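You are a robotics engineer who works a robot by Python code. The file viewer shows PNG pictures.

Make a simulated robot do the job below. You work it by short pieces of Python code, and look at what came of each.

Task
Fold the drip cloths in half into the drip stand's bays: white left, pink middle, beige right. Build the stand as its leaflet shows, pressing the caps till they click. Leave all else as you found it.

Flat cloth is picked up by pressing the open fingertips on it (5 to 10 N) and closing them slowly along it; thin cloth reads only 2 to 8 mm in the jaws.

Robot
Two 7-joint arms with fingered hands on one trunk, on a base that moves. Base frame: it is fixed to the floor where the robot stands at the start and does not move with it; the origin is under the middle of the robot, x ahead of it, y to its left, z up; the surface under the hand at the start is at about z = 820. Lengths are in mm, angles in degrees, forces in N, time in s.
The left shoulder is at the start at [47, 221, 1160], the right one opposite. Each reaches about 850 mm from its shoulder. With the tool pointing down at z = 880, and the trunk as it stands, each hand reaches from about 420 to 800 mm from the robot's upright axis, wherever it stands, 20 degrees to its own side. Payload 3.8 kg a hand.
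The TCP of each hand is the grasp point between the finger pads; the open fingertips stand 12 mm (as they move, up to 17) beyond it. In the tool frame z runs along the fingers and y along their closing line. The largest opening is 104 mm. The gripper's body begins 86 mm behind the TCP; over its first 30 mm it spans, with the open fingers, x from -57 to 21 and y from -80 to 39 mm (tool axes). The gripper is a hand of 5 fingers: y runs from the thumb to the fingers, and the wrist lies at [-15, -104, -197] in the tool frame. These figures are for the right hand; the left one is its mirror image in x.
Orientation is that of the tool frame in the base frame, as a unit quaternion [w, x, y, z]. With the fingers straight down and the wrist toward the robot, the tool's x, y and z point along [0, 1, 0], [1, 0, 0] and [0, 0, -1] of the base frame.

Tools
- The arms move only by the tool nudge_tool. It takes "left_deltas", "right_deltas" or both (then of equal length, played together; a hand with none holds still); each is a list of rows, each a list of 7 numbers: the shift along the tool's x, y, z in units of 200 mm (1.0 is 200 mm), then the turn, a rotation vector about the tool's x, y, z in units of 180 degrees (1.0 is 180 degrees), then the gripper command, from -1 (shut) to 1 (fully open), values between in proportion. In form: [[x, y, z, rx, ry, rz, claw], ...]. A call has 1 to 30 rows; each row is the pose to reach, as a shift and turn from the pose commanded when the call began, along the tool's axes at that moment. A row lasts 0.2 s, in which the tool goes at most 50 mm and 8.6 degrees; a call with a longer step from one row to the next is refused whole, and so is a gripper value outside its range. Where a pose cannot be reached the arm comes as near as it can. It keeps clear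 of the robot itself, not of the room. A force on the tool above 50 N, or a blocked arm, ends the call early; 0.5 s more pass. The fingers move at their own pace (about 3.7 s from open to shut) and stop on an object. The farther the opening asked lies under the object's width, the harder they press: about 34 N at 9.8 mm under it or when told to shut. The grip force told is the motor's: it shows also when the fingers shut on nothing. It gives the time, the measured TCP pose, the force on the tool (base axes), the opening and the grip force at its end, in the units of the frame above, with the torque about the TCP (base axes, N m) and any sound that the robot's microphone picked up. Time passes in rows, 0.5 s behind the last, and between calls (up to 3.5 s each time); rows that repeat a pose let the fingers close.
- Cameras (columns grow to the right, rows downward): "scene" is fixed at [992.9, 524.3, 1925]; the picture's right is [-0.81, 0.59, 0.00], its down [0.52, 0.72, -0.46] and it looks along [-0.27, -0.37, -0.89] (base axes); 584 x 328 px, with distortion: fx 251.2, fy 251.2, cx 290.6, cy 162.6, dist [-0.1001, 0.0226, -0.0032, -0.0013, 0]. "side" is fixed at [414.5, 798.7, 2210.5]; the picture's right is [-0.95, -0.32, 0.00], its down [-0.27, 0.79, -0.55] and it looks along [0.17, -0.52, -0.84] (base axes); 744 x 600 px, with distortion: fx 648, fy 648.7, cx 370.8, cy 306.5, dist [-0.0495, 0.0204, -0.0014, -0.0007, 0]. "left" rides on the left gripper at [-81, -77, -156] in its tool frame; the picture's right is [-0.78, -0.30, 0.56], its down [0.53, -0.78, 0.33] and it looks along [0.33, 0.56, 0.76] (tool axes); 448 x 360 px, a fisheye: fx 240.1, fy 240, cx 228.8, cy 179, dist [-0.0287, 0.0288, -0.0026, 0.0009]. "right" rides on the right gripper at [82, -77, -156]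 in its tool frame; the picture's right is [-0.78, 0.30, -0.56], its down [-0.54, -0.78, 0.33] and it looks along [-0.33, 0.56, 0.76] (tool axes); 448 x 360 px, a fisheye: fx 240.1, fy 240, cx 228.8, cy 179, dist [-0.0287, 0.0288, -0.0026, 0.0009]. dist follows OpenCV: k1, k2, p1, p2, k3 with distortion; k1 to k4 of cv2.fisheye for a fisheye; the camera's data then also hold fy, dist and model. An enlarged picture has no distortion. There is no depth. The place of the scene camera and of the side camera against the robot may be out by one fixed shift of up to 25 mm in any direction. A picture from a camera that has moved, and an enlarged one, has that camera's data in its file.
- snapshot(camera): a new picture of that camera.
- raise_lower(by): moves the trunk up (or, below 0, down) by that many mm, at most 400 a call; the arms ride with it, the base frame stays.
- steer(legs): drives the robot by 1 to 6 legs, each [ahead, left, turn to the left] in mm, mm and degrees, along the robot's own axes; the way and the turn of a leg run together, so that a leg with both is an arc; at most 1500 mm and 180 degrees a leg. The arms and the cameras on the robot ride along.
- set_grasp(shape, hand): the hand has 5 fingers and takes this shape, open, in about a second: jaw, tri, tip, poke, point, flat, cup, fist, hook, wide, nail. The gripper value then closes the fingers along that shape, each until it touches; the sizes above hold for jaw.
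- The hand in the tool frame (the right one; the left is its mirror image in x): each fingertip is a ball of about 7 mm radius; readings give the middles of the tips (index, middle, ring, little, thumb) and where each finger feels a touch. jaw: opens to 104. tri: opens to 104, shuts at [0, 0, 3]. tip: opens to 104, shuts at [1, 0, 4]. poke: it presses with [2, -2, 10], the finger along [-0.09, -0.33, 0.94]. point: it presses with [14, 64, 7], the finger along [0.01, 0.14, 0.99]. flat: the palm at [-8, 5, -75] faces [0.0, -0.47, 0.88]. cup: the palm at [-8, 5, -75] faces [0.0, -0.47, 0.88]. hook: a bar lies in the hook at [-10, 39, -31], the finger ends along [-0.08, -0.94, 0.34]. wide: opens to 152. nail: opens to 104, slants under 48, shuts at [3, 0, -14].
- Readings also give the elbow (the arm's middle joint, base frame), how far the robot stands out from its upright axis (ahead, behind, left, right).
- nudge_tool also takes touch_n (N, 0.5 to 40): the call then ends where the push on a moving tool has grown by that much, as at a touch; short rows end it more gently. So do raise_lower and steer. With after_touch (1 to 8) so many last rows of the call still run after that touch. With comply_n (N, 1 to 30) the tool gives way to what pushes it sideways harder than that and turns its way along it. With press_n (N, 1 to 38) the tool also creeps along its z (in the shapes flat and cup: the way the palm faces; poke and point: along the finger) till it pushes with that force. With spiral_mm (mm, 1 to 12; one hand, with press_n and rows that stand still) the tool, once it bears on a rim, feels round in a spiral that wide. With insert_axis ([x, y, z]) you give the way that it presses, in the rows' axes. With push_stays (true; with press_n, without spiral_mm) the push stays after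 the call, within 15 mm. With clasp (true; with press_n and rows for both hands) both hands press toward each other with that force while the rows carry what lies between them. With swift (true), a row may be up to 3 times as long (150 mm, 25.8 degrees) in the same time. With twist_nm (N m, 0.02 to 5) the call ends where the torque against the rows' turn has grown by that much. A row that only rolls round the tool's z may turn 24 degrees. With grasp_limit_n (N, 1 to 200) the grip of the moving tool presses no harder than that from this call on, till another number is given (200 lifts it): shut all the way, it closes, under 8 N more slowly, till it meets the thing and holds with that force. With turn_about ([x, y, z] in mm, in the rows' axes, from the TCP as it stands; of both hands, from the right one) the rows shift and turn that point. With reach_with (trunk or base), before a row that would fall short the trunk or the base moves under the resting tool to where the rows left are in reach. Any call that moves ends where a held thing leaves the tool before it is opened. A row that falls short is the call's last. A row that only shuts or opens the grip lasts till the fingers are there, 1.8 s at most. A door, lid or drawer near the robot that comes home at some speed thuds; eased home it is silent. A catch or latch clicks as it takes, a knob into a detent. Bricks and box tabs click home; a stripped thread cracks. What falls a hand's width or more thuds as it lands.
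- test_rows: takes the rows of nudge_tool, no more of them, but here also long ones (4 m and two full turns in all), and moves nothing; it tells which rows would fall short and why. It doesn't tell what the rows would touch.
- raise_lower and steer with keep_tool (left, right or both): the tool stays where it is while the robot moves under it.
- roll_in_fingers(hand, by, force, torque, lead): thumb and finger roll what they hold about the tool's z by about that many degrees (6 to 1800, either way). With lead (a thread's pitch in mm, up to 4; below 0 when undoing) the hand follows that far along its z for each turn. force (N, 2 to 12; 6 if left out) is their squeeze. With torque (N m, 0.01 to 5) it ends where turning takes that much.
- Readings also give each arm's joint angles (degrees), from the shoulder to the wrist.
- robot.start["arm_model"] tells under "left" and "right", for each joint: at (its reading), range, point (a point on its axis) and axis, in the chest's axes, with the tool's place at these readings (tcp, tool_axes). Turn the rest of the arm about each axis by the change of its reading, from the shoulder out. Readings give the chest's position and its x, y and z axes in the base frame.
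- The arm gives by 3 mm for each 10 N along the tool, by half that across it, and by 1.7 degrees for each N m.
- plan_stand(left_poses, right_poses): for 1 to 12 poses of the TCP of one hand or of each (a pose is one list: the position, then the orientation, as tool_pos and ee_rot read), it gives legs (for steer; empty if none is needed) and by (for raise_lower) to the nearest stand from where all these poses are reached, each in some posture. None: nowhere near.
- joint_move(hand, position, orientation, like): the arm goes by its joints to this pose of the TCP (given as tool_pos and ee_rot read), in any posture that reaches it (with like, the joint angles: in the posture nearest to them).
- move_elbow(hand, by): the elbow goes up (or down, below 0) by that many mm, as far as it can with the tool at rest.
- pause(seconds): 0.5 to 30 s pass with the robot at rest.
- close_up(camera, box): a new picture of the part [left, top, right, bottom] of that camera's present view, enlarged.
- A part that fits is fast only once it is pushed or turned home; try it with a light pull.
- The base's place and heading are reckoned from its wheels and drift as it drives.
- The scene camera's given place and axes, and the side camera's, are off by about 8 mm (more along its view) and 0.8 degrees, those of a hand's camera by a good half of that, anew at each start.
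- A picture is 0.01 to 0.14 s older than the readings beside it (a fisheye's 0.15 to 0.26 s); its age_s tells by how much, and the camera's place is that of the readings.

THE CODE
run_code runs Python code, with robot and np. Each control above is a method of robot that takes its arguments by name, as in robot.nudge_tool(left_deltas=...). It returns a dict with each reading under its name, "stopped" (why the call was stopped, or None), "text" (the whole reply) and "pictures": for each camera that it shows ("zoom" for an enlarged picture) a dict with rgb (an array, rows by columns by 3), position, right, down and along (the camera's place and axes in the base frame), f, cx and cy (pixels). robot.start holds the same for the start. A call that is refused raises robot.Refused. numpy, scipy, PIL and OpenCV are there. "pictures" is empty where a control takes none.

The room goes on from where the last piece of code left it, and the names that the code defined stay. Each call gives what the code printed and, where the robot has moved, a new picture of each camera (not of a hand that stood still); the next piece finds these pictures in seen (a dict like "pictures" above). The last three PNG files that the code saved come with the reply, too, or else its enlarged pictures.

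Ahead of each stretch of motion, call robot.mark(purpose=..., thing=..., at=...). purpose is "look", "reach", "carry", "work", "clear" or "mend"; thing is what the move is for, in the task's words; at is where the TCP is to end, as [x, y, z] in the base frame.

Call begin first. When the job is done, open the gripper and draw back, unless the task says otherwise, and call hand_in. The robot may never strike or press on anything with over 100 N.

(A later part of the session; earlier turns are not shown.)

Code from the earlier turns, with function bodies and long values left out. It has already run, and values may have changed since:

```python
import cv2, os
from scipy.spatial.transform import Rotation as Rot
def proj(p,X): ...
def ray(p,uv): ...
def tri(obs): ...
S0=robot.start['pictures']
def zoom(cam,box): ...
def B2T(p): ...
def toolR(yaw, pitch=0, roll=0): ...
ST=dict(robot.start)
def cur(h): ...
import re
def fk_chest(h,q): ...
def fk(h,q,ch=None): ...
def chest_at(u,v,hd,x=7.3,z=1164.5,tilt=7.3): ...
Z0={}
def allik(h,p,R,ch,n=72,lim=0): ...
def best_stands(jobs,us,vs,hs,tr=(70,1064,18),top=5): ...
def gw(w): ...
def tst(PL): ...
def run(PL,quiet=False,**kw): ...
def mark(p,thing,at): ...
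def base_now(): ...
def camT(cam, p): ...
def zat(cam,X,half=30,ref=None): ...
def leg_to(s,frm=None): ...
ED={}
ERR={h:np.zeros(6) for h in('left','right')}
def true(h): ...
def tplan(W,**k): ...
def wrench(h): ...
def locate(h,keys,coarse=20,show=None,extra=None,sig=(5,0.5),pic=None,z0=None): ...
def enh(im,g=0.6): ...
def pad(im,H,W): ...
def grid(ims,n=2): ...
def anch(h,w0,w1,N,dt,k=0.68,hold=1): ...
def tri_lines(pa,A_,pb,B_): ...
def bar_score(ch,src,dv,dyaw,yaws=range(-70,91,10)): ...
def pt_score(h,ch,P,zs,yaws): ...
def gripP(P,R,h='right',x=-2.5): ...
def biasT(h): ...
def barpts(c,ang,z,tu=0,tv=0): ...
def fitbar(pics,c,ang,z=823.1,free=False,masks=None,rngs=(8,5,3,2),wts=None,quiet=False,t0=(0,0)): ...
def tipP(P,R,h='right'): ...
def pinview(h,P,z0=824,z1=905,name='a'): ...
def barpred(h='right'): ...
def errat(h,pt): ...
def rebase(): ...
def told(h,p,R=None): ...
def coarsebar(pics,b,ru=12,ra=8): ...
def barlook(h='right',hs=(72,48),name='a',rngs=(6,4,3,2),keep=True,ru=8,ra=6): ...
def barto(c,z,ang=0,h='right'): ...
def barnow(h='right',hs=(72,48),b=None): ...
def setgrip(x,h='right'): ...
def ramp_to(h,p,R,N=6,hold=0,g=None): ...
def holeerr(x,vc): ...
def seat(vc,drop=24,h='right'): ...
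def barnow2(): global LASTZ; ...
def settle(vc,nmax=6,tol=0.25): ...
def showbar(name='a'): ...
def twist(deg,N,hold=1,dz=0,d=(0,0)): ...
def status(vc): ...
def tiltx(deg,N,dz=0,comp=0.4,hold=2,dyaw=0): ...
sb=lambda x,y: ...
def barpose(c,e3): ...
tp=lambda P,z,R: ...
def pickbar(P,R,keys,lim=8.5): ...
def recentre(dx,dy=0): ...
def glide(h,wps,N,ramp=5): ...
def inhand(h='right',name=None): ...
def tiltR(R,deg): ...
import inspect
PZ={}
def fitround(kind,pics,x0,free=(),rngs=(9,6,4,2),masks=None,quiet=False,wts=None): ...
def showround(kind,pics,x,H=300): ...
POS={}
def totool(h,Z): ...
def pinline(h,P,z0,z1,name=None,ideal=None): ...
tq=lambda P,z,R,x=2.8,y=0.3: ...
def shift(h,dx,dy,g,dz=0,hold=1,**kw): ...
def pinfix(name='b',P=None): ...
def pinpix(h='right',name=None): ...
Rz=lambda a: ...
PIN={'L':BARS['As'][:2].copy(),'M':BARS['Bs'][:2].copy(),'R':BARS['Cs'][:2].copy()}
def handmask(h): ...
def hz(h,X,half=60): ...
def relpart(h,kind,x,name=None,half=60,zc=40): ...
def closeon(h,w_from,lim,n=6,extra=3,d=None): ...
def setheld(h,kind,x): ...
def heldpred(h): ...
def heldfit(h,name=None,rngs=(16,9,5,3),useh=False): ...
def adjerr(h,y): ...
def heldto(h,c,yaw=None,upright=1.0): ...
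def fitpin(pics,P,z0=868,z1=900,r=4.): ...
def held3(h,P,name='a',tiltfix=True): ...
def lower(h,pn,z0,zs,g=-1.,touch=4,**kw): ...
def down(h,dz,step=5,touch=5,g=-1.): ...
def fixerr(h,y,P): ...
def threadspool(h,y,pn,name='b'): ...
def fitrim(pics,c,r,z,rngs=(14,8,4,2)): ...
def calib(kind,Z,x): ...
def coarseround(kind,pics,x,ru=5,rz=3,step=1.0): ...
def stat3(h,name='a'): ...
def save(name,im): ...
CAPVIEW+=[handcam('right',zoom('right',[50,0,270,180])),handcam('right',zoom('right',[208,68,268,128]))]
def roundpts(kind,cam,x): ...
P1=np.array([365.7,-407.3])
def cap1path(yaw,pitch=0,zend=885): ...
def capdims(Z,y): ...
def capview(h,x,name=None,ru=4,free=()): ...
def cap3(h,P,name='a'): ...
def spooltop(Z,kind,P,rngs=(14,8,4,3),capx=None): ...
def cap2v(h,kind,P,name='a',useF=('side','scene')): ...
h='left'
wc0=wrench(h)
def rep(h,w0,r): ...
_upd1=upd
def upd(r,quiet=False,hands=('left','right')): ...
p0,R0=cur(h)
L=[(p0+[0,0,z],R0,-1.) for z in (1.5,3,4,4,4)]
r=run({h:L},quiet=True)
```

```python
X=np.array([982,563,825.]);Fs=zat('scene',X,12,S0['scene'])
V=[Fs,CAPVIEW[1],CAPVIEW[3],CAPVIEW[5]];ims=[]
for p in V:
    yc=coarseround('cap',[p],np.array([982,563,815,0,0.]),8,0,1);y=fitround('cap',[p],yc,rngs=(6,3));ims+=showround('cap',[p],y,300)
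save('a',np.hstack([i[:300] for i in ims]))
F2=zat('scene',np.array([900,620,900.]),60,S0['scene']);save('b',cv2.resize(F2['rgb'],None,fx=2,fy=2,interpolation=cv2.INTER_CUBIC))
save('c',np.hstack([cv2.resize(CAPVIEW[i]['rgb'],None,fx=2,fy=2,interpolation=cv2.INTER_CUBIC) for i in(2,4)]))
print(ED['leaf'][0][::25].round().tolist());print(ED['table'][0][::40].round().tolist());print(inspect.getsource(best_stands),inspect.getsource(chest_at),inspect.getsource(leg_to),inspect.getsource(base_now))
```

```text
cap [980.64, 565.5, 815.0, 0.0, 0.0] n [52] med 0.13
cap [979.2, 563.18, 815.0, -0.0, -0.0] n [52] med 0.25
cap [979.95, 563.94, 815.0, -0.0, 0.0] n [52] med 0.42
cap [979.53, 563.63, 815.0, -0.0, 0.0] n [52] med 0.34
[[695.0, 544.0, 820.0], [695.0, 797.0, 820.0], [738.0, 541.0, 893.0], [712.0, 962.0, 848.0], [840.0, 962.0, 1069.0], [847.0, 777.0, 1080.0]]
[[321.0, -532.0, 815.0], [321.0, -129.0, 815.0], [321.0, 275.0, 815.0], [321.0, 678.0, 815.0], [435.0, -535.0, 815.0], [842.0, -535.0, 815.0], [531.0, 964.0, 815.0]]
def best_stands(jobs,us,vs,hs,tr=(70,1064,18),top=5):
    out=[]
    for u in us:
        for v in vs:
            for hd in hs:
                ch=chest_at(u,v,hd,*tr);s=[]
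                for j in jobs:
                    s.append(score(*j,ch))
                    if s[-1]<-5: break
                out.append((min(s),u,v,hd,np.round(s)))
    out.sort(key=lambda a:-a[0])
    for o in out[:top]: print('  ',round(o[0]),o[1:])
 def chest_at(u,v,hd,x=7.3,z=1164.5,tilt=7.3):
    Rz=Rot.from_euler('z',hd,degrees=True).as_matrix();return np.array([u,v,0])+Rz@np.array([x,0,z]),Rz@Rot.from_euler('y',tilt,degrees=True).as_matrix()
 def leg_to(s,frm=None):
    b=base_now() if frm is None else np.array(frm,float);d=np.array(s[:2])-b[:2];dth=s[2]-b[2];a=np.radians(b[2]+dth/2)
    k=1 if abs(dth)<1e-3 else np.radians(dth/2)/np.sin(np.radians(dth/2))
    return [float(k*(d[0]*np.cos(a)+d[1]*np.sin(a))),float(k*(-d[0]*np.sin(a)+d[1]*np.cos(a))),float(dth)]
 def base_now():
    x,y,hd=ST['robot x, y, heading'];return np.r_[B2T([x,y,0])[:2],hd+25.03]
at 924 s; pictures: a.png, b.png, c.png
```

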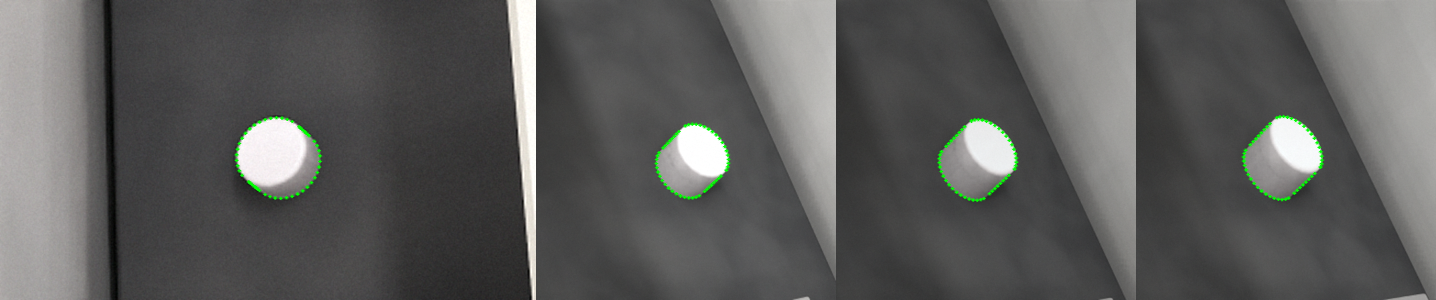

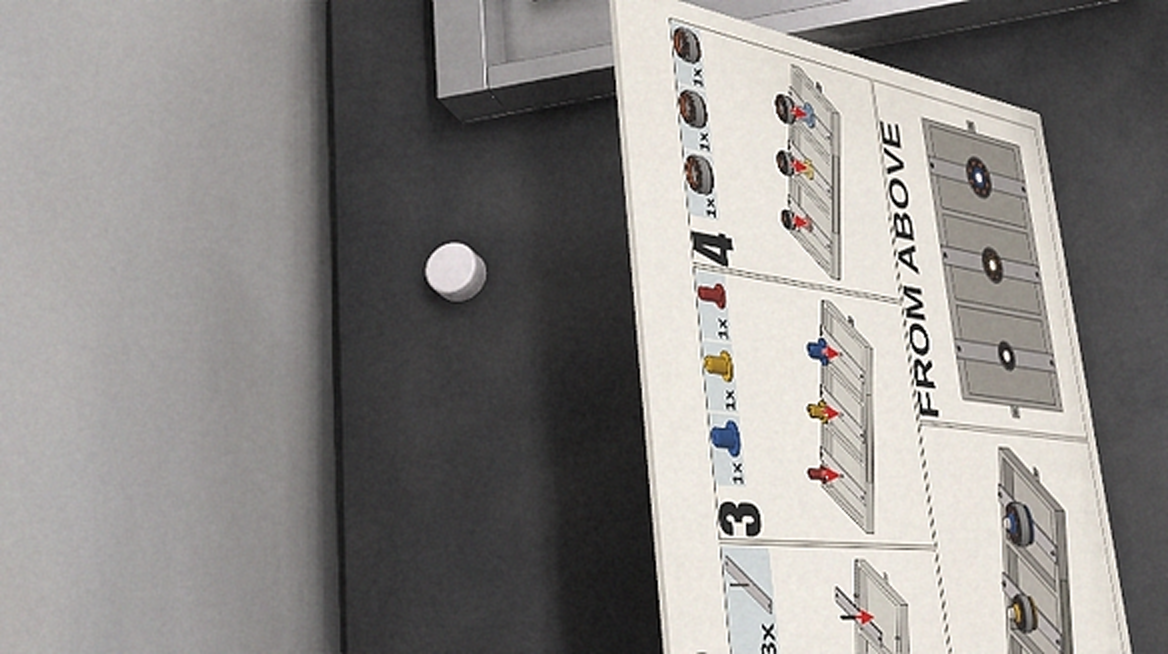

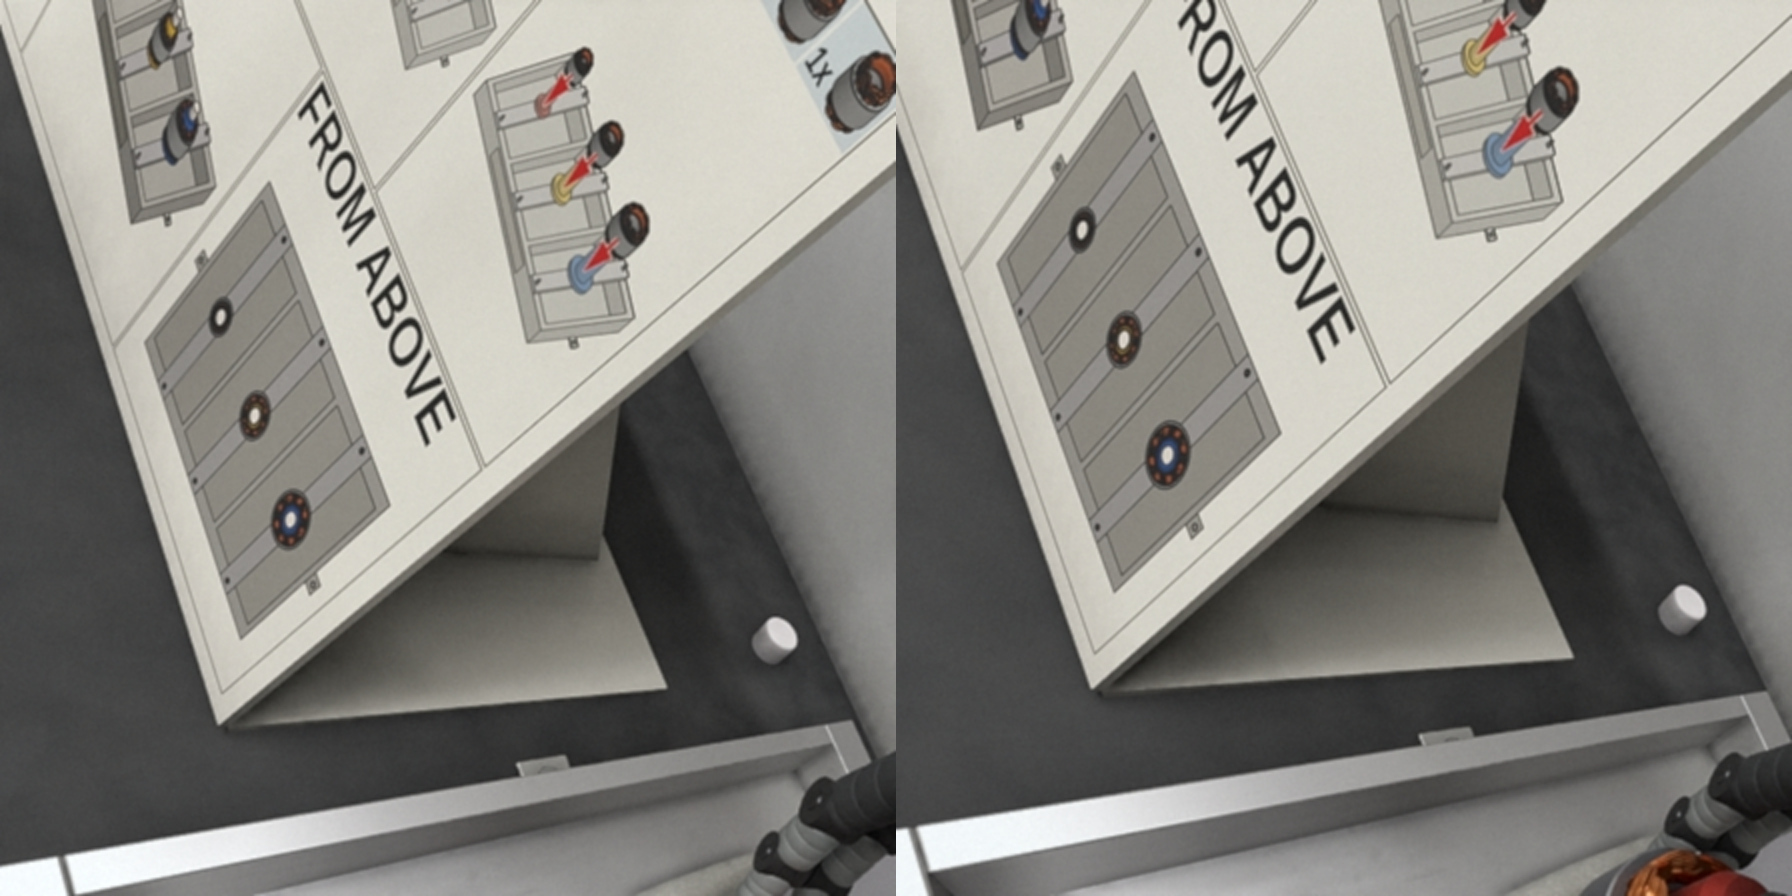

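```python
def onz(p,uv,z):
    d=ray(p,np.array([uv],float))[0];return (p['position']+d*(z-p['position'][2])/d[2]).round(1)
k=lambda u,v:((u+.5)/2-.5,(v+.5)/2-.5)
for nm,uv,z in (('plate corner',(667,688),816),('strut foot',(598,559),816),('strut foot inner',(447,551),816),('table edge a',(688,350),815),('table edge b',(851,720),815),('plate front',(235,725),816)): print(nm,onz(CAPVIEW[2],k(*uv),z))
for nm,uv,z in (('edge',(340,270),815),('gap',(331,270),815),('edge2',(344,600),815),('gap2',(339,600),815)): print(nm,onz(F2,k(*uv),z))
print(Z0['right'][2] if 'Z0' in globals() else None);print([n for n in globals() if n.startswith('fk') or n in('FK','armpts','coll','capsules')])
Zs=zat('scene',np.array([1040,565,815.]),8,S0['scene']);save('a',enh(Zs['rgb']) if False else Zs['rgb'])
print(robot.snapshot(camera='scene')['pictures']['scene']['position'],camT('scene',S0['scene'])['position'],camT('side',S0['side'])['position'])
```

```text
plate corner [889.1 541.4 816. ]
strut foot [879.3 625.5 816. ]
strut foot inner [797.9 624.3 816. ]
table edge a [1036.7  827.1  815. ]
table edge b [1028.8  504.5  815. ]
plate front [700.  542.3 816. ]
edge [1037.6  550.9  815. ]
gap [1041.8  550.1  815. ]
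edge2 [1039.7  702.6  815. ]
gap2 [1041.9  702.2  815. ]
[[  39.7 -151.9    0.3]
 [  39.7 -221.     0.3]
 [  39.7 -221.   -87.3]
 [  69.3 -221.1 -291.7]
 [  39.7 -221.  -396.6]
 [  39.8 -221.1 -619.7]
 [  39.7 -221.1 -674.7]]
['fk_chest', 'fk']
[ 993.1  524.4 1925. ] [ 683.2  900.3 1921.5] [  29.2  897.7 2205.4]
at 924 s; pictures: a.png
```

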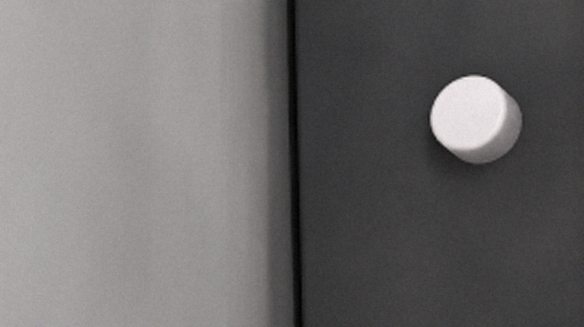

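```python
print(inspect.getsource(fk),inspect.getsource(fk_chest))
def handcaps(h,w=42):
    t=w/2+7;s=1 if h=='right' else -1;C=[]
    def chain(P,r):
        for a,b,rr in zip(P[:-1],P[1:],r): C.append((np.array(a,float)*[s,1,1],np.array(b,float)*[s,1,1],rr))
    k=(104-w)/80
    for x,xm in((9,10),(-9,-9)): chain([(x,t,3.7),(x,t+3+7*k,-12),(x,t+2+15*k,-36),(xm,22,-78)],[7.5,8.5,10])
    chain([(0,-t-.5,2.7),(0,-t-4-8*k,-14),(2,-t-8-12*k,-42),(3,-38,-88)],[7.5,9.5,15])
    chain([(-25,-7,-56),(-25,2,-42),(-27,27,-40),(-28,19,-82)],[8,8.5,10]);chain([(-37,-8,-62),(-39,0,-50),(-43,20,-52),(-45,10,-88)],[7.5,8,10])
    for x in(4,-15,-38): chain([(x,16,-88),(x*0.6-6,-45,-138)],[20])
    chain([(-15,-50,-140),(-15,-68,-160)],[36]);chain([(-15,-80,-172),(-15,-104,-197)],[34])
    chain([(82,-77,-156),(88,-88,-171)],[21]);chain([(85,-88,-172),(15,-85,-175)],[12])
    return C
def spheres(C,step=6):
    P=[];Rr=[]
    for a,b,r in C:
        n=max(2,int(np.linalg.norm(b-a)/step)+1);P.append(np.linspace(a,b,n));Rr.append(np.full(n,r))
    return np.vstack(P),np.concatenate(Rr)
def silh(p,P,Rr,k=1):
    m=np.zeros(p['rgb'].shape[:2],np.uint8);uv=proj(p,P);dd=np.linalg.norm(P-p['position'],axis=1)
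    for (u,v),r,d in zip(uv,Rr,dd): cv2.circle(m,(int(u),int(v)),int(round(r*p['f']/d*1.03)),255,-1)
    im=p['rgb'].copy();cs,_=cv2.findContours(m,cv2.RETR_LIST,cv2.CHAIN_APPROX_NONE);cv2.drawContours(im,cs,-1,(255,255,0),1);return im
ims=[]
for h,w in(('right',42),('left',18)):
    p,R=true(h);P,Rr=spheres(handcaps(h,w));P=P@R.T+p;W_=p+R@np.array([-15 if h=='right' else 15,-104,-197]);E=B2T(ST[h+'_elbow'])+ERR[h][:3]
    P2_,R2_=spheres([(W_,W_+1e-3,48),(W_,E,28),(E,E+1e-3,58)]);P=np.vstack([P,P2_]);Rr=np.r_[Rr,R2_];X=p+R@np.array([0,-50,-110])
    ims.append(np.hstack([cv2.resize(silh(z,P,Rr),(int(z['rgb'].shape[1]*520/z['rgb'].shape[0]),520)) for z in(zat('side',X,70,S0['side']),zat('scene',X,52,S0['scene']))]))
save('a',ims[0]);save('b',ims[1])
```

```text
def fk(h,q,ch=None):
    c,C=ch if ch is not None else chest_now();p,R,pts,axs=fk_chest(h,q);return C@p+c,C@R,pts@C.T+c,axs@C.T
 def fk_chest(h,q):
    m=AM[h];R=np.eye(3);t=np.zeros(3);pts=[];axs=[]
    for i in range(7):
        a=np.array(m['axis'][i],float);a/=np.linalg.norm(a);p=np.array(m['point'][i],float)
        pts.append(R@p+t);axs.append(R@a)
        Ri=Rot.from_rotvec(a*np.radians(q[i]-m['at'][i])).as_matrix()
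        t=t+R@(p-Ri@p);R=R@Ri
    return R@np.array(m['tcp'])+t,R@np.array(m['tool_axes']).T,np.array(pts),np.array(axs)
at 924 s; pictures: a.png, b.png
```

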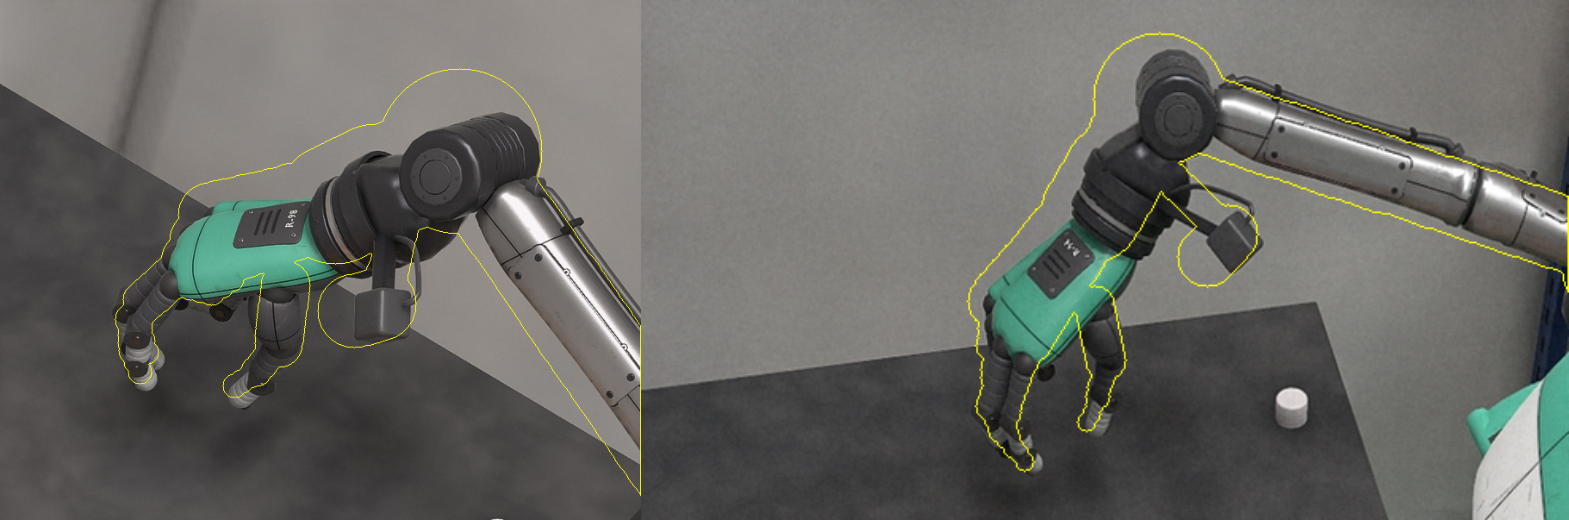

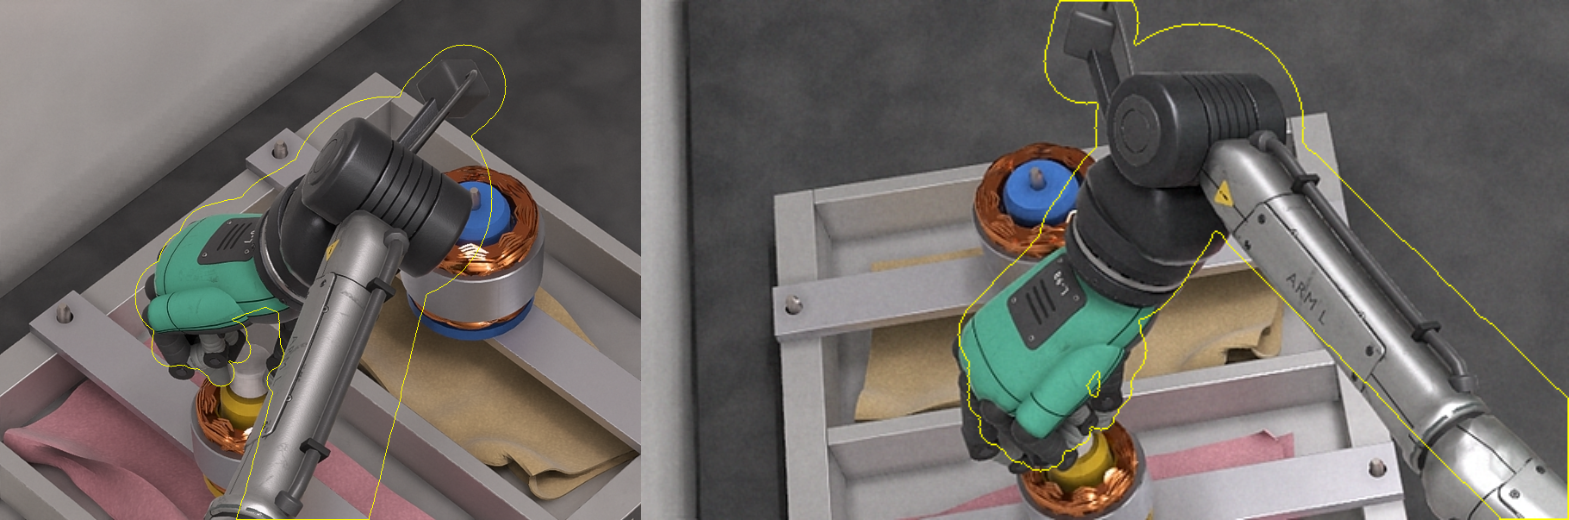

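```python
def handcaps(h,w=42):
    t=w/2+7;s=1 if h=='right' else -1;C=[]
    def chain(P,r):
        for a,b,rr in zip(P[:-1],P[1:],r): C.append((np.array(a,float)*[s,1,1],np.array(b,float)*[s,1,1],rr))
    k=(104-w)/80
    for x,xm in((9,10),(-9,-9)): chain([(x,t,3.7),(x,t+3+7*k,-12),(x,t+2+15*k,-36),(xm,22,-78)],[7.5,8.5,10])
    chain([(0,-t-.5,2.7),(0,-t-4-8*k,-14),(2,-t-8-12*k,-42),(3,-38,-88)],[7.5,9.5,15])
    chain([(-25,-7,-56),(-25,2,-42),(-27,30,-36),(-28,19,-82)],[8,8.5,10]);chain([(-37,-8,-62),(-39,0,-48),(-44,22,-47),(-45,10,-88)],[7.5,8,10])
    for x in(4,-15,-38): chain([(x,14,-88),(x*0.6-6,-45,-138)],[19])
    chain([(-15,-50,-140),(-15,-68,-160)],[34]);chain([(-15,-80,-172),(-15,-104,-197)],[32])
    chain([(82,-77,-156),(88,-88,-171)],[21]);chain([(85,-88,-172),(15,-85,-175)],[12])
    return C
LA=np.array([695,819.]);LB=np.array([849,1082.]);LD=(LB-LA)/np.linalg.norm(LB-LA);LN=np.array([LD[1],-LD[0]]);LL=np.linalg.norm(LB-LA)
def boxd(P,lo,hi):
    d=np.maximum(np.array(lo)-P,P-np.array(hi));return np.linalg.norm(np.maximum(d,0),axis=1)+np.minimum(d.max(1),0)
def obst(P,Rr,skip=()):
    o={'wall':1040-P[:,0]};q=P[:,[0,2]]-LA;o['leaf']=boxd(np.c_[q@LD,q@LN,P[:,1]],(0,0,540),(LL,6,963))
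    o['strut']=boxd(P,(790,622,815),(885,900,1050));o['plate']=boxd(P,(695,540,810),(890,963,818));o['tray']=boxd(P,(632,-63,800),(976,490,866))
    for k,r in(('L',28),('M',35),('R',42)):
        rr=np.linalg.norm(P[:,:2]-PIN[k],axis=1);cyl=lambda r,z:np.where((rr<r)&(P[:,2]<z),-1,np.hypot(np.maximum(rr-r,0),np.maximum(P[:,2]-z,0)))
        o[k]=np.minimum(np.minimum(cyl(r,933),cyl(r*.55,939)),cyl(12,959))
    return {k:float((v-Rr).min()) for k,v in o.items() if k not in skip}
def leanR(yaw,lean,az=180): # top of the hand leans toward heading az
    a=np.radians(az);return Rot.from_rotvec(np.radians(lean)*np.array([-np.sin(a),np.cos(a),0])).as_matrix()@toolR(yaw)
def handclear(h,p,R,w=38,skip=()):
    P,Rr=spheres(handcaps(h,w));W_=np.array([[-15 if h=='right' else 15,-104,-197]]);return obst(np.vstack([P,W_])@R.T+p,np.r_[Rr,46],skip)
def armsol(h,p,R,ch,elev=0):
    Q,E,m,D=allik(h,p,R,ch,n=72,lim=-30)
    if not len(Q): return None
    k=np.nonzero((Q[:,0]>30)&(Q[:,4]>-20)&(Q[:,5]<0)&(Q[:,2]<0))[0]
    if not len(k): return None
    S=ch[0]+ch[1]@Z0[h][2][1];W_=p+R@np.array([-15 if h=='right' else 15,-104,-197]);n=(W_-S)/np.linalg.norm(W_-S);o=E[k]-S;o-=np.outer(o@n,n);el=np.degrees(np.arcsin(o[:,2]/np.linalg.norm(o,axis=1)));i=k[np.argmin(np.abs(el-elev))]
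    return Q[i],E[i],m[i],D,S,W_
def armclear(sol):
    Q,E,m,D,S,W_=sol;return obst(*spheres([(W_,W_+(E-W_)*.5,24),(W_+(E-W_)*.5,E,36),(E,E+1e-3,58),(E,S,42)],10))
P3=np.array([980.4,565.]);res=[]
for yaw in range(30,101,10):
  for lean in(0,6,10,14,18):
    for az in(150,180,210):
      R=leanR(yaw,lean,az);c=handclear('left',np.r_[P3,829],R);tips=np.array([[-9,15,3.5],[9,15,3.5],[0,-16,2.7]])@R.T
      res.append((min(c.values()),yaw,lean,az,{k:round(v) for k,v in c.items() if v<60},round(np.ptp(tips[:,2]),1),(np.r_[P3,829]+R@[15,-104,-197]).round().tolist()))
res.sort(key=lambda a:-a[0])
for r_ in res[:6]+[r_ for r_ in res if r_[5]<4.5][:12]: print(r_[1:])
```

```text
(60, 10, 150, {'wall': 27, 'leaf': 24, 'strut': 40, 'tray': 25}, np.float64(3.1), [886.0, 499.0, 1020.0])
(40, 18, 210, {'wall': 23, 'leaf': 24, 'strut': 45, 'plate': 47, 'tray': 24, 'L': 39}, np.float64(9.2), [843.0, 482.0, 984.0])
(70, 14, 150, {'wall': 23, 'leaf': 28, 'strut': 32, 'plate': 56, 'tray': 24}, np.float64(4.3), [889.0, 496.0, 1021.0])
(50, 10, 210, {'wall': 23, 'leaf': 36, 'strut': 49, 'plate': 58, 'tray': 22}, np.float64(4.8), [874.0, 479.0, 1005.0])
(60, 6, 180, {'wall': 23, 'leaf': 42, 'strut': 47, 'tray': 21}, np.float64(1.6), [895.0, 482.0, 1018.0])
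(60, 10, 180, {'wall': 28, 'leaf': 36, 'strut': 41, 'tray': 21}, np.float64(3.3), [882.0, 482.0, 1012.0])
(60, 10, 150, {'wall': 27, 'leaf': 24, 'strut': 40, 'tray': 25}, np.float64(3.1), [886.0, 499.0, 1020.0])
(70, 14, 150, {'wall': 23, 'leaf': 28, 'strut': 32, 'plate': 56, 'tray': 24}, np.float64(4.3), [889.0, 496.0, 1021.0])
(60, 6, 180, {'wall': 23, 'leaf': 42, 'strut': 47, 'tray': 21}, np.float64(1.6), [895.0, 482.0, 1018.0])
(60, 10, 180, {'wall': 28, 'leaf': 36, 'strut': 41, 'tray': 21}, np.float64(3.3), [882.0, 482.0, 1012.0])
(50, 6, 180, {'wall': 21, 'leaf': 25, 'strut': 48, 'plate': 60, 'tray': 25}, np.float64(2.0), [882.0, 495.0, 1017.0])
(60, 6, 150, {'wall': 21, 'leaf': 35, 'strut': 46, 'tray': 24}, np.float64(1.9), [898.0, 493.0, 1023.0])
(50, 6, 210, {'wall': 20, 'leaf': 35, 'strut': 52, 'plate': 60, 'tray': 23}, np.float64(2.6), [885.0, 485.0, 1014.0])
(50, 10, 180, {'wall': 24, 'leaf': 20, 'strut': 42, 'plate': 59, 'tray': 25}, np.float64(3.9), [869.0, 495.0, 1009.0])
(50, 6, 150, {'wall': 20, 'leaf': 19, 'strut': 46, 'tray': 27}, np.float64(1.9), [884.0, 505.0, 1021.0])
(60, 6, 210, {'wall': 20, 'leaf': 52, 'strut': 50, 'tray': 19}, np.float64(2.5), [898.0, 472.0, 1015.0])
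(70, 14, 180, {'wall': 27, 'leaf': 46, 'strut': 35, 'plate': 57, 'tray': 18}, np.float64(4.1), [885.0, 472.0, 1008.0])
(50, 0, 150, {'wall': 17, 'leaf': 36, 'strut': 57, 'tray': 25}, np.float64(0.8), [902.0, 495.0, 1026.0])
at 924 s; pictures: none, as the robot has not moved
```

```python
R3=leanR(62,9,180);out=[]
for (u,hd) in ((205,0),(192,-6),(178,-12),(168,-18),(158,-25)):
  for v in (40,80,120,160,200):
    ch=chest_at(u,v,hd,41,1063,14.7)
    s3=armsol('left',np.r_[P3,829],R3,ch);s3b=armsol('left',np.r_[P3[0]-10,P3[1]-25,900],R3,ch);sL=armsol('left',np.r_[PIN['L'],955],leanR(35,9,180-27),ch)
    s1=max([(s[2],yw) for yw in(-20,0,20,40) for s in [armsol('right',np.r_[P1,829],toolR(yw),ch,-15)] if s is not None] or [(-99,0)]);sR=armsol('right',np.r_[PIN['R'],955],toolR(25),ch)
    if s3 is None or s3b is None: print(u,v,hd,'no');continue
    c=armclear(s3);print(u,v,hd,'| cap3 D %.0f/%.0f m %.0f'%(s3[3],s3b[3],s3[2]),s3[0].round().astype(int).tolist(),'leaf %.0f L %.0f'%(c['leaf'],c['L']),'| Lpin m %.0f'%(sL[2] if sL else -99),'| cap1 m %.0f yaw %d'%s1,'| Rpin m %.0f D %.0f'%((sR[2],sR[3]) if sR else (-99,0)))
```

```text
205 40 0 no
205 80 0 no
205 120 0 | cap3 D 620/605 m 19 [101, 24, -88, 21, 53, -62, 72] leaf 45 L 63 | Lpin m 30 | cap1 m -4 yaw 40 | Rpin m 45 D 450
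205 160 0 | cap3 D 613/599 m 30 [100, 26, -88, 32, 50, -67, 79] leaf 35 L 73 | Lpin m 25 | cap1 m 1 yaw 40 | Rpin m 44 D 445
205 200 0 | cap3 D 608/595 m 34 [101, 25, -90, 36, 49, -70, 85] leaf 27 L 79 | Lpin m 24 | cap1 m 7 yaw 40 | Rpin m 44 D 443
192 40 -6 no
192 80 -6 no
192 120 -6 | cap3 D 613/598 m 29 [100, 36, -88, 31, 52, -64, 75] leaf 41 L 67 | Lpin m 29 | cap1 m 6 yaw 40 | Rpin m 51 D 486
192 160 -6 | cap3 D 605/591 m 37 [100, 37, -89, 39, 50, -68, 82] leaf 32 L 75 | Lpin m 27 | cap1 m 11 yaw 40 | Rpin m 50 D 481
192 200 -6 | cap3 D 599/586 m 41 [101, 35, -90, 43, 50, -72, 86] leaf 24 L 81 | Lpin m 22 | cap1 m 16 yaw 40 | Rpin m 53 D 479
178 40 -12 no
178 80 -12 | cap3 D 621/603 m 19 [99, 42, -85, 21, 54, -58, 66] leaf 51 L 56 | Lpin m 31 | cap1 m 14 yaw 40 | Rpin m 36 D 532
178 120 -12 | cap3 D 609/593 m 33 [100, 46, -88, 35, 53, -64, 76] leaf 40 L 68 | Lpin m 31 | cap1 m 17 yaw 40 | Rpin m 42 D 524
178 160 -12 | cap3 D 600/585 m 40 [100, 46, -89, 42, 51, -68, 82] leaf 31 L 76 | Lpin m 26 | cap1 m 21 yaw 40 | Rpin m 48 D 518
178 200 -12 | cap3 D 593/580 m 43 [101, 44, -91, 47, 50, -72, 87] leaf 23 L 82 | Lpin m 24 | cap1 m 26 yaw 40 | Rpin m 51 D 516
168 40 -18 no
168 80 -18 | cap3 D 616/598 m 26 [98, 53, -84, 28, 54, -60, 68] leaf 49 L 58 | Lpin m 31 | cap1 m 22 yaw 40 | Rpin m 24 D 565
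168 120 -18 | cap3 D 603/586 m 38 [99, 56, -88, 40, 53, -64, 77] leaf 40 L 69 | Lpin m -1 | cap1 m 28 yaw 40 | Rpin m 30 D 557
168 160 -18 | cap3 D 593/577 m 45 [100, 56, -89, 47, 51, -68, 83] leaf 31 L 77 | Lpin m 21 | cap1 m 27 yaw 40 | Rpin m 35 D 552
168 200 -18 | cap3 D 585/571 m 43 [101, 54, -91, 51, 50, -72, 88] leaf 22 L 83 | Lpin m 23 | cap1 m 30 yaw 20 | Rpin m 40 D 550
158 40 -25 no
158 80 -25 | cap3 D 612/593 m 31 [97, 64, -85, 33, 56, -59, 68] leaf 49 L 59 | Lpin m 30 | cap1 m 18 yaw 20 | Rpin m 7 D 602
158 120 -25 | cap3 D 598/580 m 42 [95, 67, -81, 44, 51, -65, 76] leaf 40 L 68 | Lpin m 27 | cap1 m 18 yaw 20 | Rpin m 14 D 595
158 160 -25 | cap3 D 586/570 m 46 [94, 67, -81, 51, 48, -69, 82] leaf 31 L 76 | Lpin m 26 | cap1 m 22 yaw 0 | Rpin m 19 D 590
158 200 -25 | cap3 D 577/562 m 42 [95, 65, -82, 55, 47, -73, 87] leaf 22 L 82 | Lpin m 18 | cap1 m 23 yaw 0 | Rpin m 24 D 588
at 924 s; pictures: none, as the robot has not moved
```

```python
sc=camT('scene',robot.snapshot(camera='scene')['pictures']['scene']);sd=camT('side',robot.snapshot(camera='side')['pictures']['side'])
print('side foot',onz(sd,(682,389),0),'wall-floor',onz(sd,(620,243),0),onz(sd,(735,305),0),'corner',tri([(sd,(540,60)),(sc,(209,52))]))
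print('scene foot',onz(sc,(466,55),0),onz(sc,(340,92),0))
a=zoom('scene',[250,0,520,152]);b=zoom('side',[480,0,744,420]);save('a',cv2.resize(a['rgb'],None,fx=2,fy=2,interpolation=cv2.INTER_CUBIC));save('b',b['rgb'])
Za=camT('scene',a)
```

```text
side foot [-119.9 -684.3    0. ] wall-floor [  428.9 -1129.1     0. ] [  -93.6 -1181.9     0. ] corner (array([ 1024.9, -1090.7,   537.6]), [np.float64(91.05831965226425), np.float64(91.0583196522643)])
scene foot [-1869.  -1080.5     0. ] [-167.7 -767.1    0. ]
at 924 s; pictures: a.png, b.png
```

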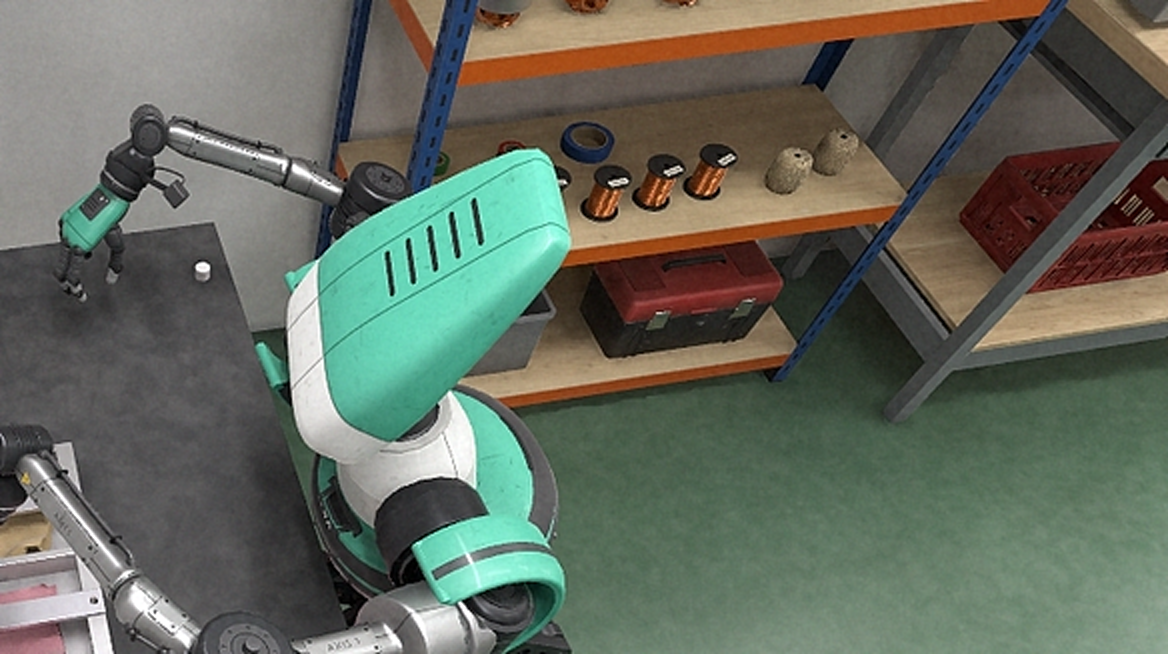

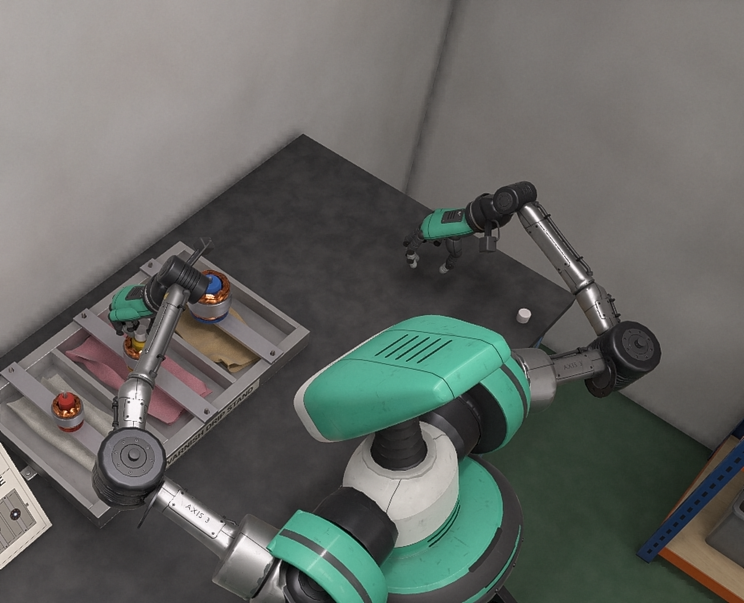

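```python
h='left';p,R=true(h);p0,R0=cur(h)
mark('clear','white cap on the middle pin',p+[0,0,45])
r=run({h:[(p0+[0,0,-3],R0,-1.),(p0+[0,0,-3],R0,gw(28)),(p0+[0,0,-3],R0,gw(38)),(p0+[0,0,-2],R0,gw(40))]},quiet=True);print(ST['left_grip_width'],ST['left_fingertips'][0])
assert ST['left_grip_width']>30
W=[(p+[0,0,36],R,gw(40)),(np.array([760,300,1002.]),toolR(22),gw(40)),(np.array([655,480,1005.]),toolR(34),gw(40)),(np.array([600,600,1003.]),toolR(42),gw(40))]
PL=tplan({h:W})
if tst(PL):
    r=run(PL)
    leg=leg_to((176,162,-12.9));print(leg);mark('reach','first white cap',np.r_[P1,885])
    r=robot.steer(legs=[leg]);upd(r);print([l for l in r['text'].split('\n') if re.search('bump|stop|short',l)])
    locate('left',['tray','bars','leaf'],20,z0=-2,show='a');locate('right',['table'],20,z0=-1.5,show='b')
```

```text
38.6 [-9.2, 27.6, 3.8]
test 13 rows: every row is in reach
t 929.1 stopped None base [203.7 207.2] 5.4
  left [ 600.5  617.3 1004.7] yaw 42.4 z [0.002, 0.002, -1.0] F [-0.1 -0.2 -0.1] w 39.0 gf 0.1 q [127, 90, -83, 130, 72, -103, 70] el [ 264.  728. 1069.]
[-24.751185858777244, -47.130100425019066, -18.33]
t 930.6 stopped None base [174.6 164.8] -13.1
  left [ 681.9  427.  1003.7] yaw 24.2 z [0.003, 0.003, -1.0] F [-0.1 -0.4 -0.2] w 39.0 gf 0.0 q [127, 89, -83, 130, 72, -103, 70] el [ 397.  637. 1070.]
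  right [ 362.4 -439.6  901.7] yaw 4.9 z [0.003, -0.018, -1.0] F [ 0.3  0.3 -0.1] w 42.6 gf 0.1 q [120, 128, -89, 112, 106, -74, -35] el [  -2. -278. 1012.]
[]
left err [ -2.9 -19.9  -0. ] [-0.37, -0.1, -0.72] pts 705 / 764 med px 0.2 true [ 678.9  407.1 1003.7]
right err [-17.1 -14.7  -2. ] [0.07, 0.01, -1.26] pts 62 / 62 med px 0.11 true [ 345.4 -454.4  899.7]
at 931 s; pictures: scene, right, left, side, a.png, b.png
```

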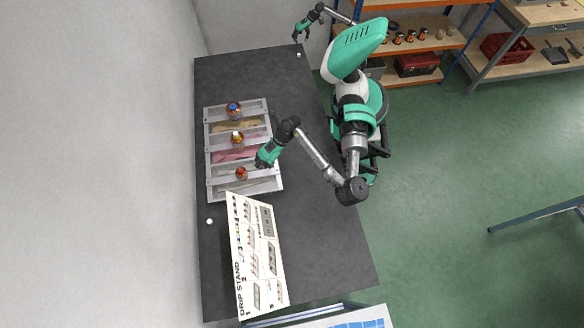

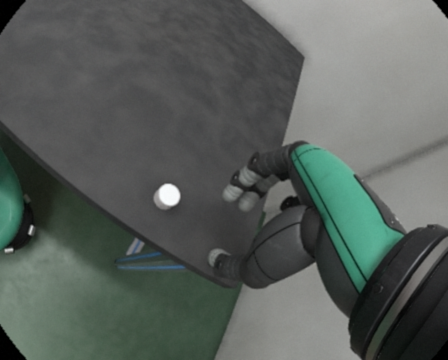

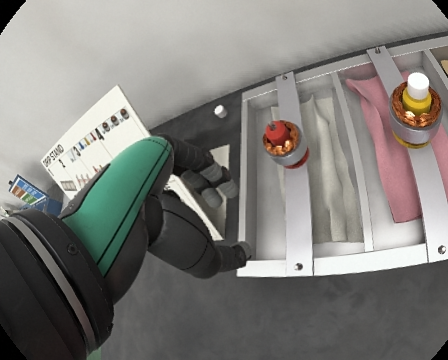

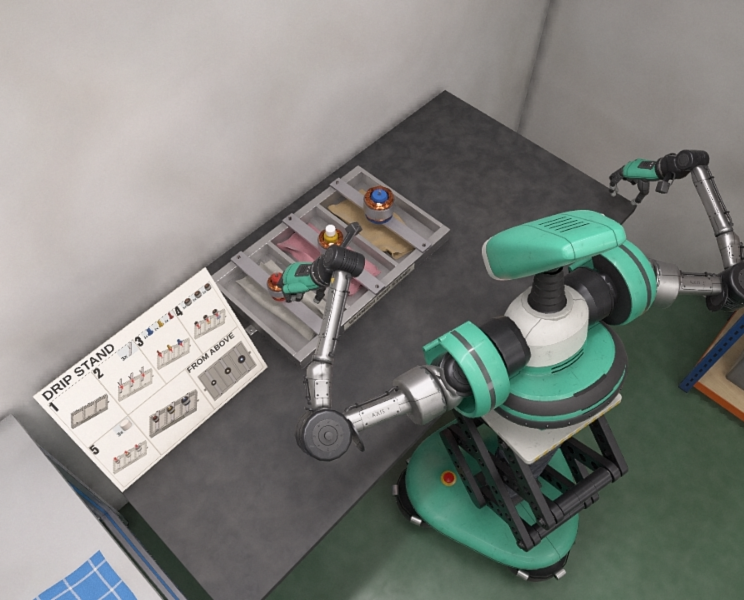

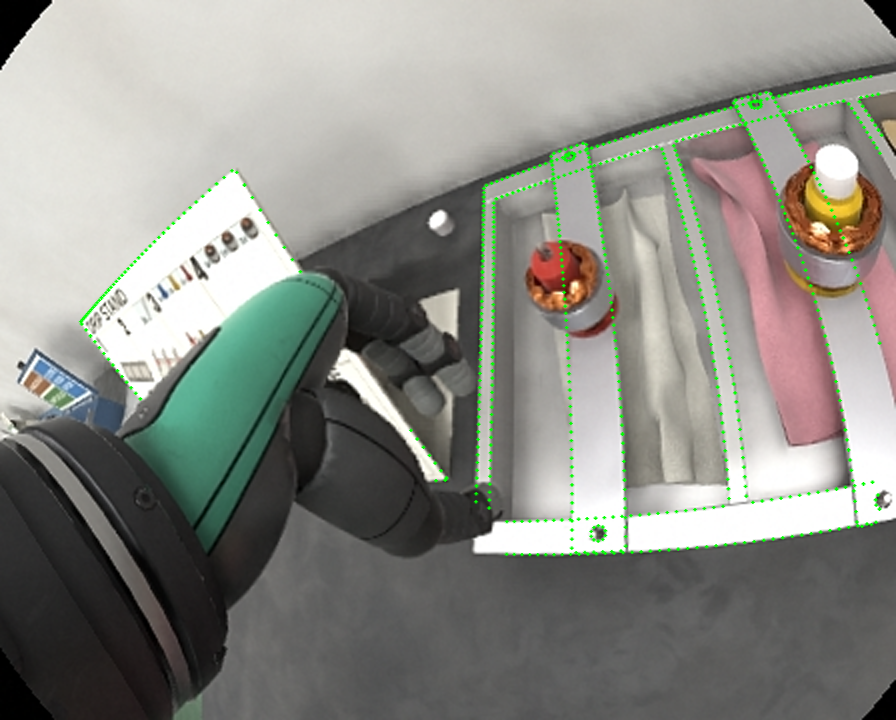

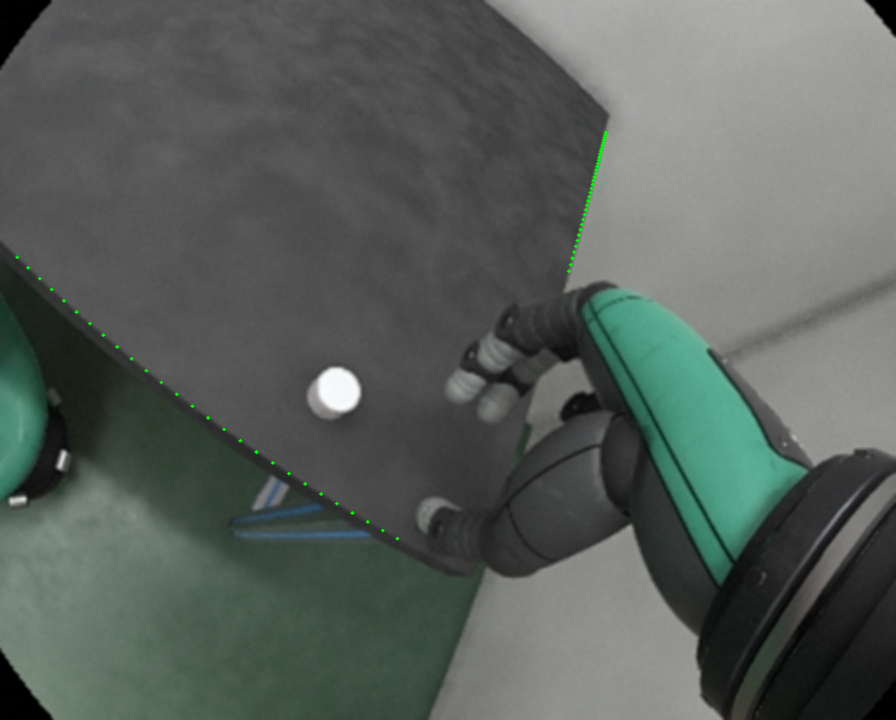

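```python
X=np.r_[P1,825.];PZ['cap1']=(zat('side',X,16,S0['side']),zat('scene',X,12,S0['scene']))
yb=fitround('cap',PZ['cap1'][1:],np.r_[P1,815],rngs=(12,6,3));P1=yb[:2].copy();POS['cap1']=np.r_[P1,815,0,0]
y,d=capview('right',POS['cap1'],'a',6);fixerr('right',y,P1);R1=toolR(25)
W=[(np.r_[P1+[-3,-8],872],toolR(20),gw(40)),(np.r_[P1,850],R1,gw(39))]
PL=tplan({'right':W},v=18,w=5,hold=1)
if tst(tplan({'right':W+[(np.r_[P1,827],R1,gw(39))]})):
    mark('reach','first white cap',np.r_[P1,828]);r=run(PL);y,d=capview('right',POS['cap1'],'b',5);fixerr('right',y,P1)
```

```text
cap [365.96, -408.49, 815.0, 0.0, -0.0] n [52] med 0.26
cap [369.14, -409.68, 815.0, 0.0, 0.0] n [52] med 0.63
in tool [44.3 26.4 71. ]
test 5 rows: every row is in reach
t 932.1 stopped None base [174.6 164.7] -13.0
  right [ 385.  -395.1  851.4] yaw 26.2 z [-0.001, 0.003, -1.0] F [-1.4  1.6 -0.6] w 39.9 gf 0.0 q [120, 124, -99, 112, 113, -74, -53] el [  14. -291. 1012.]
cap [363.47, -409.67, 815.0, 0.0, -0.0] n [52] med 0.49
in tool [ 0.4 -2.3 21.4]
at 932 s; pictures: scene, right, side, a.png, b.png
```

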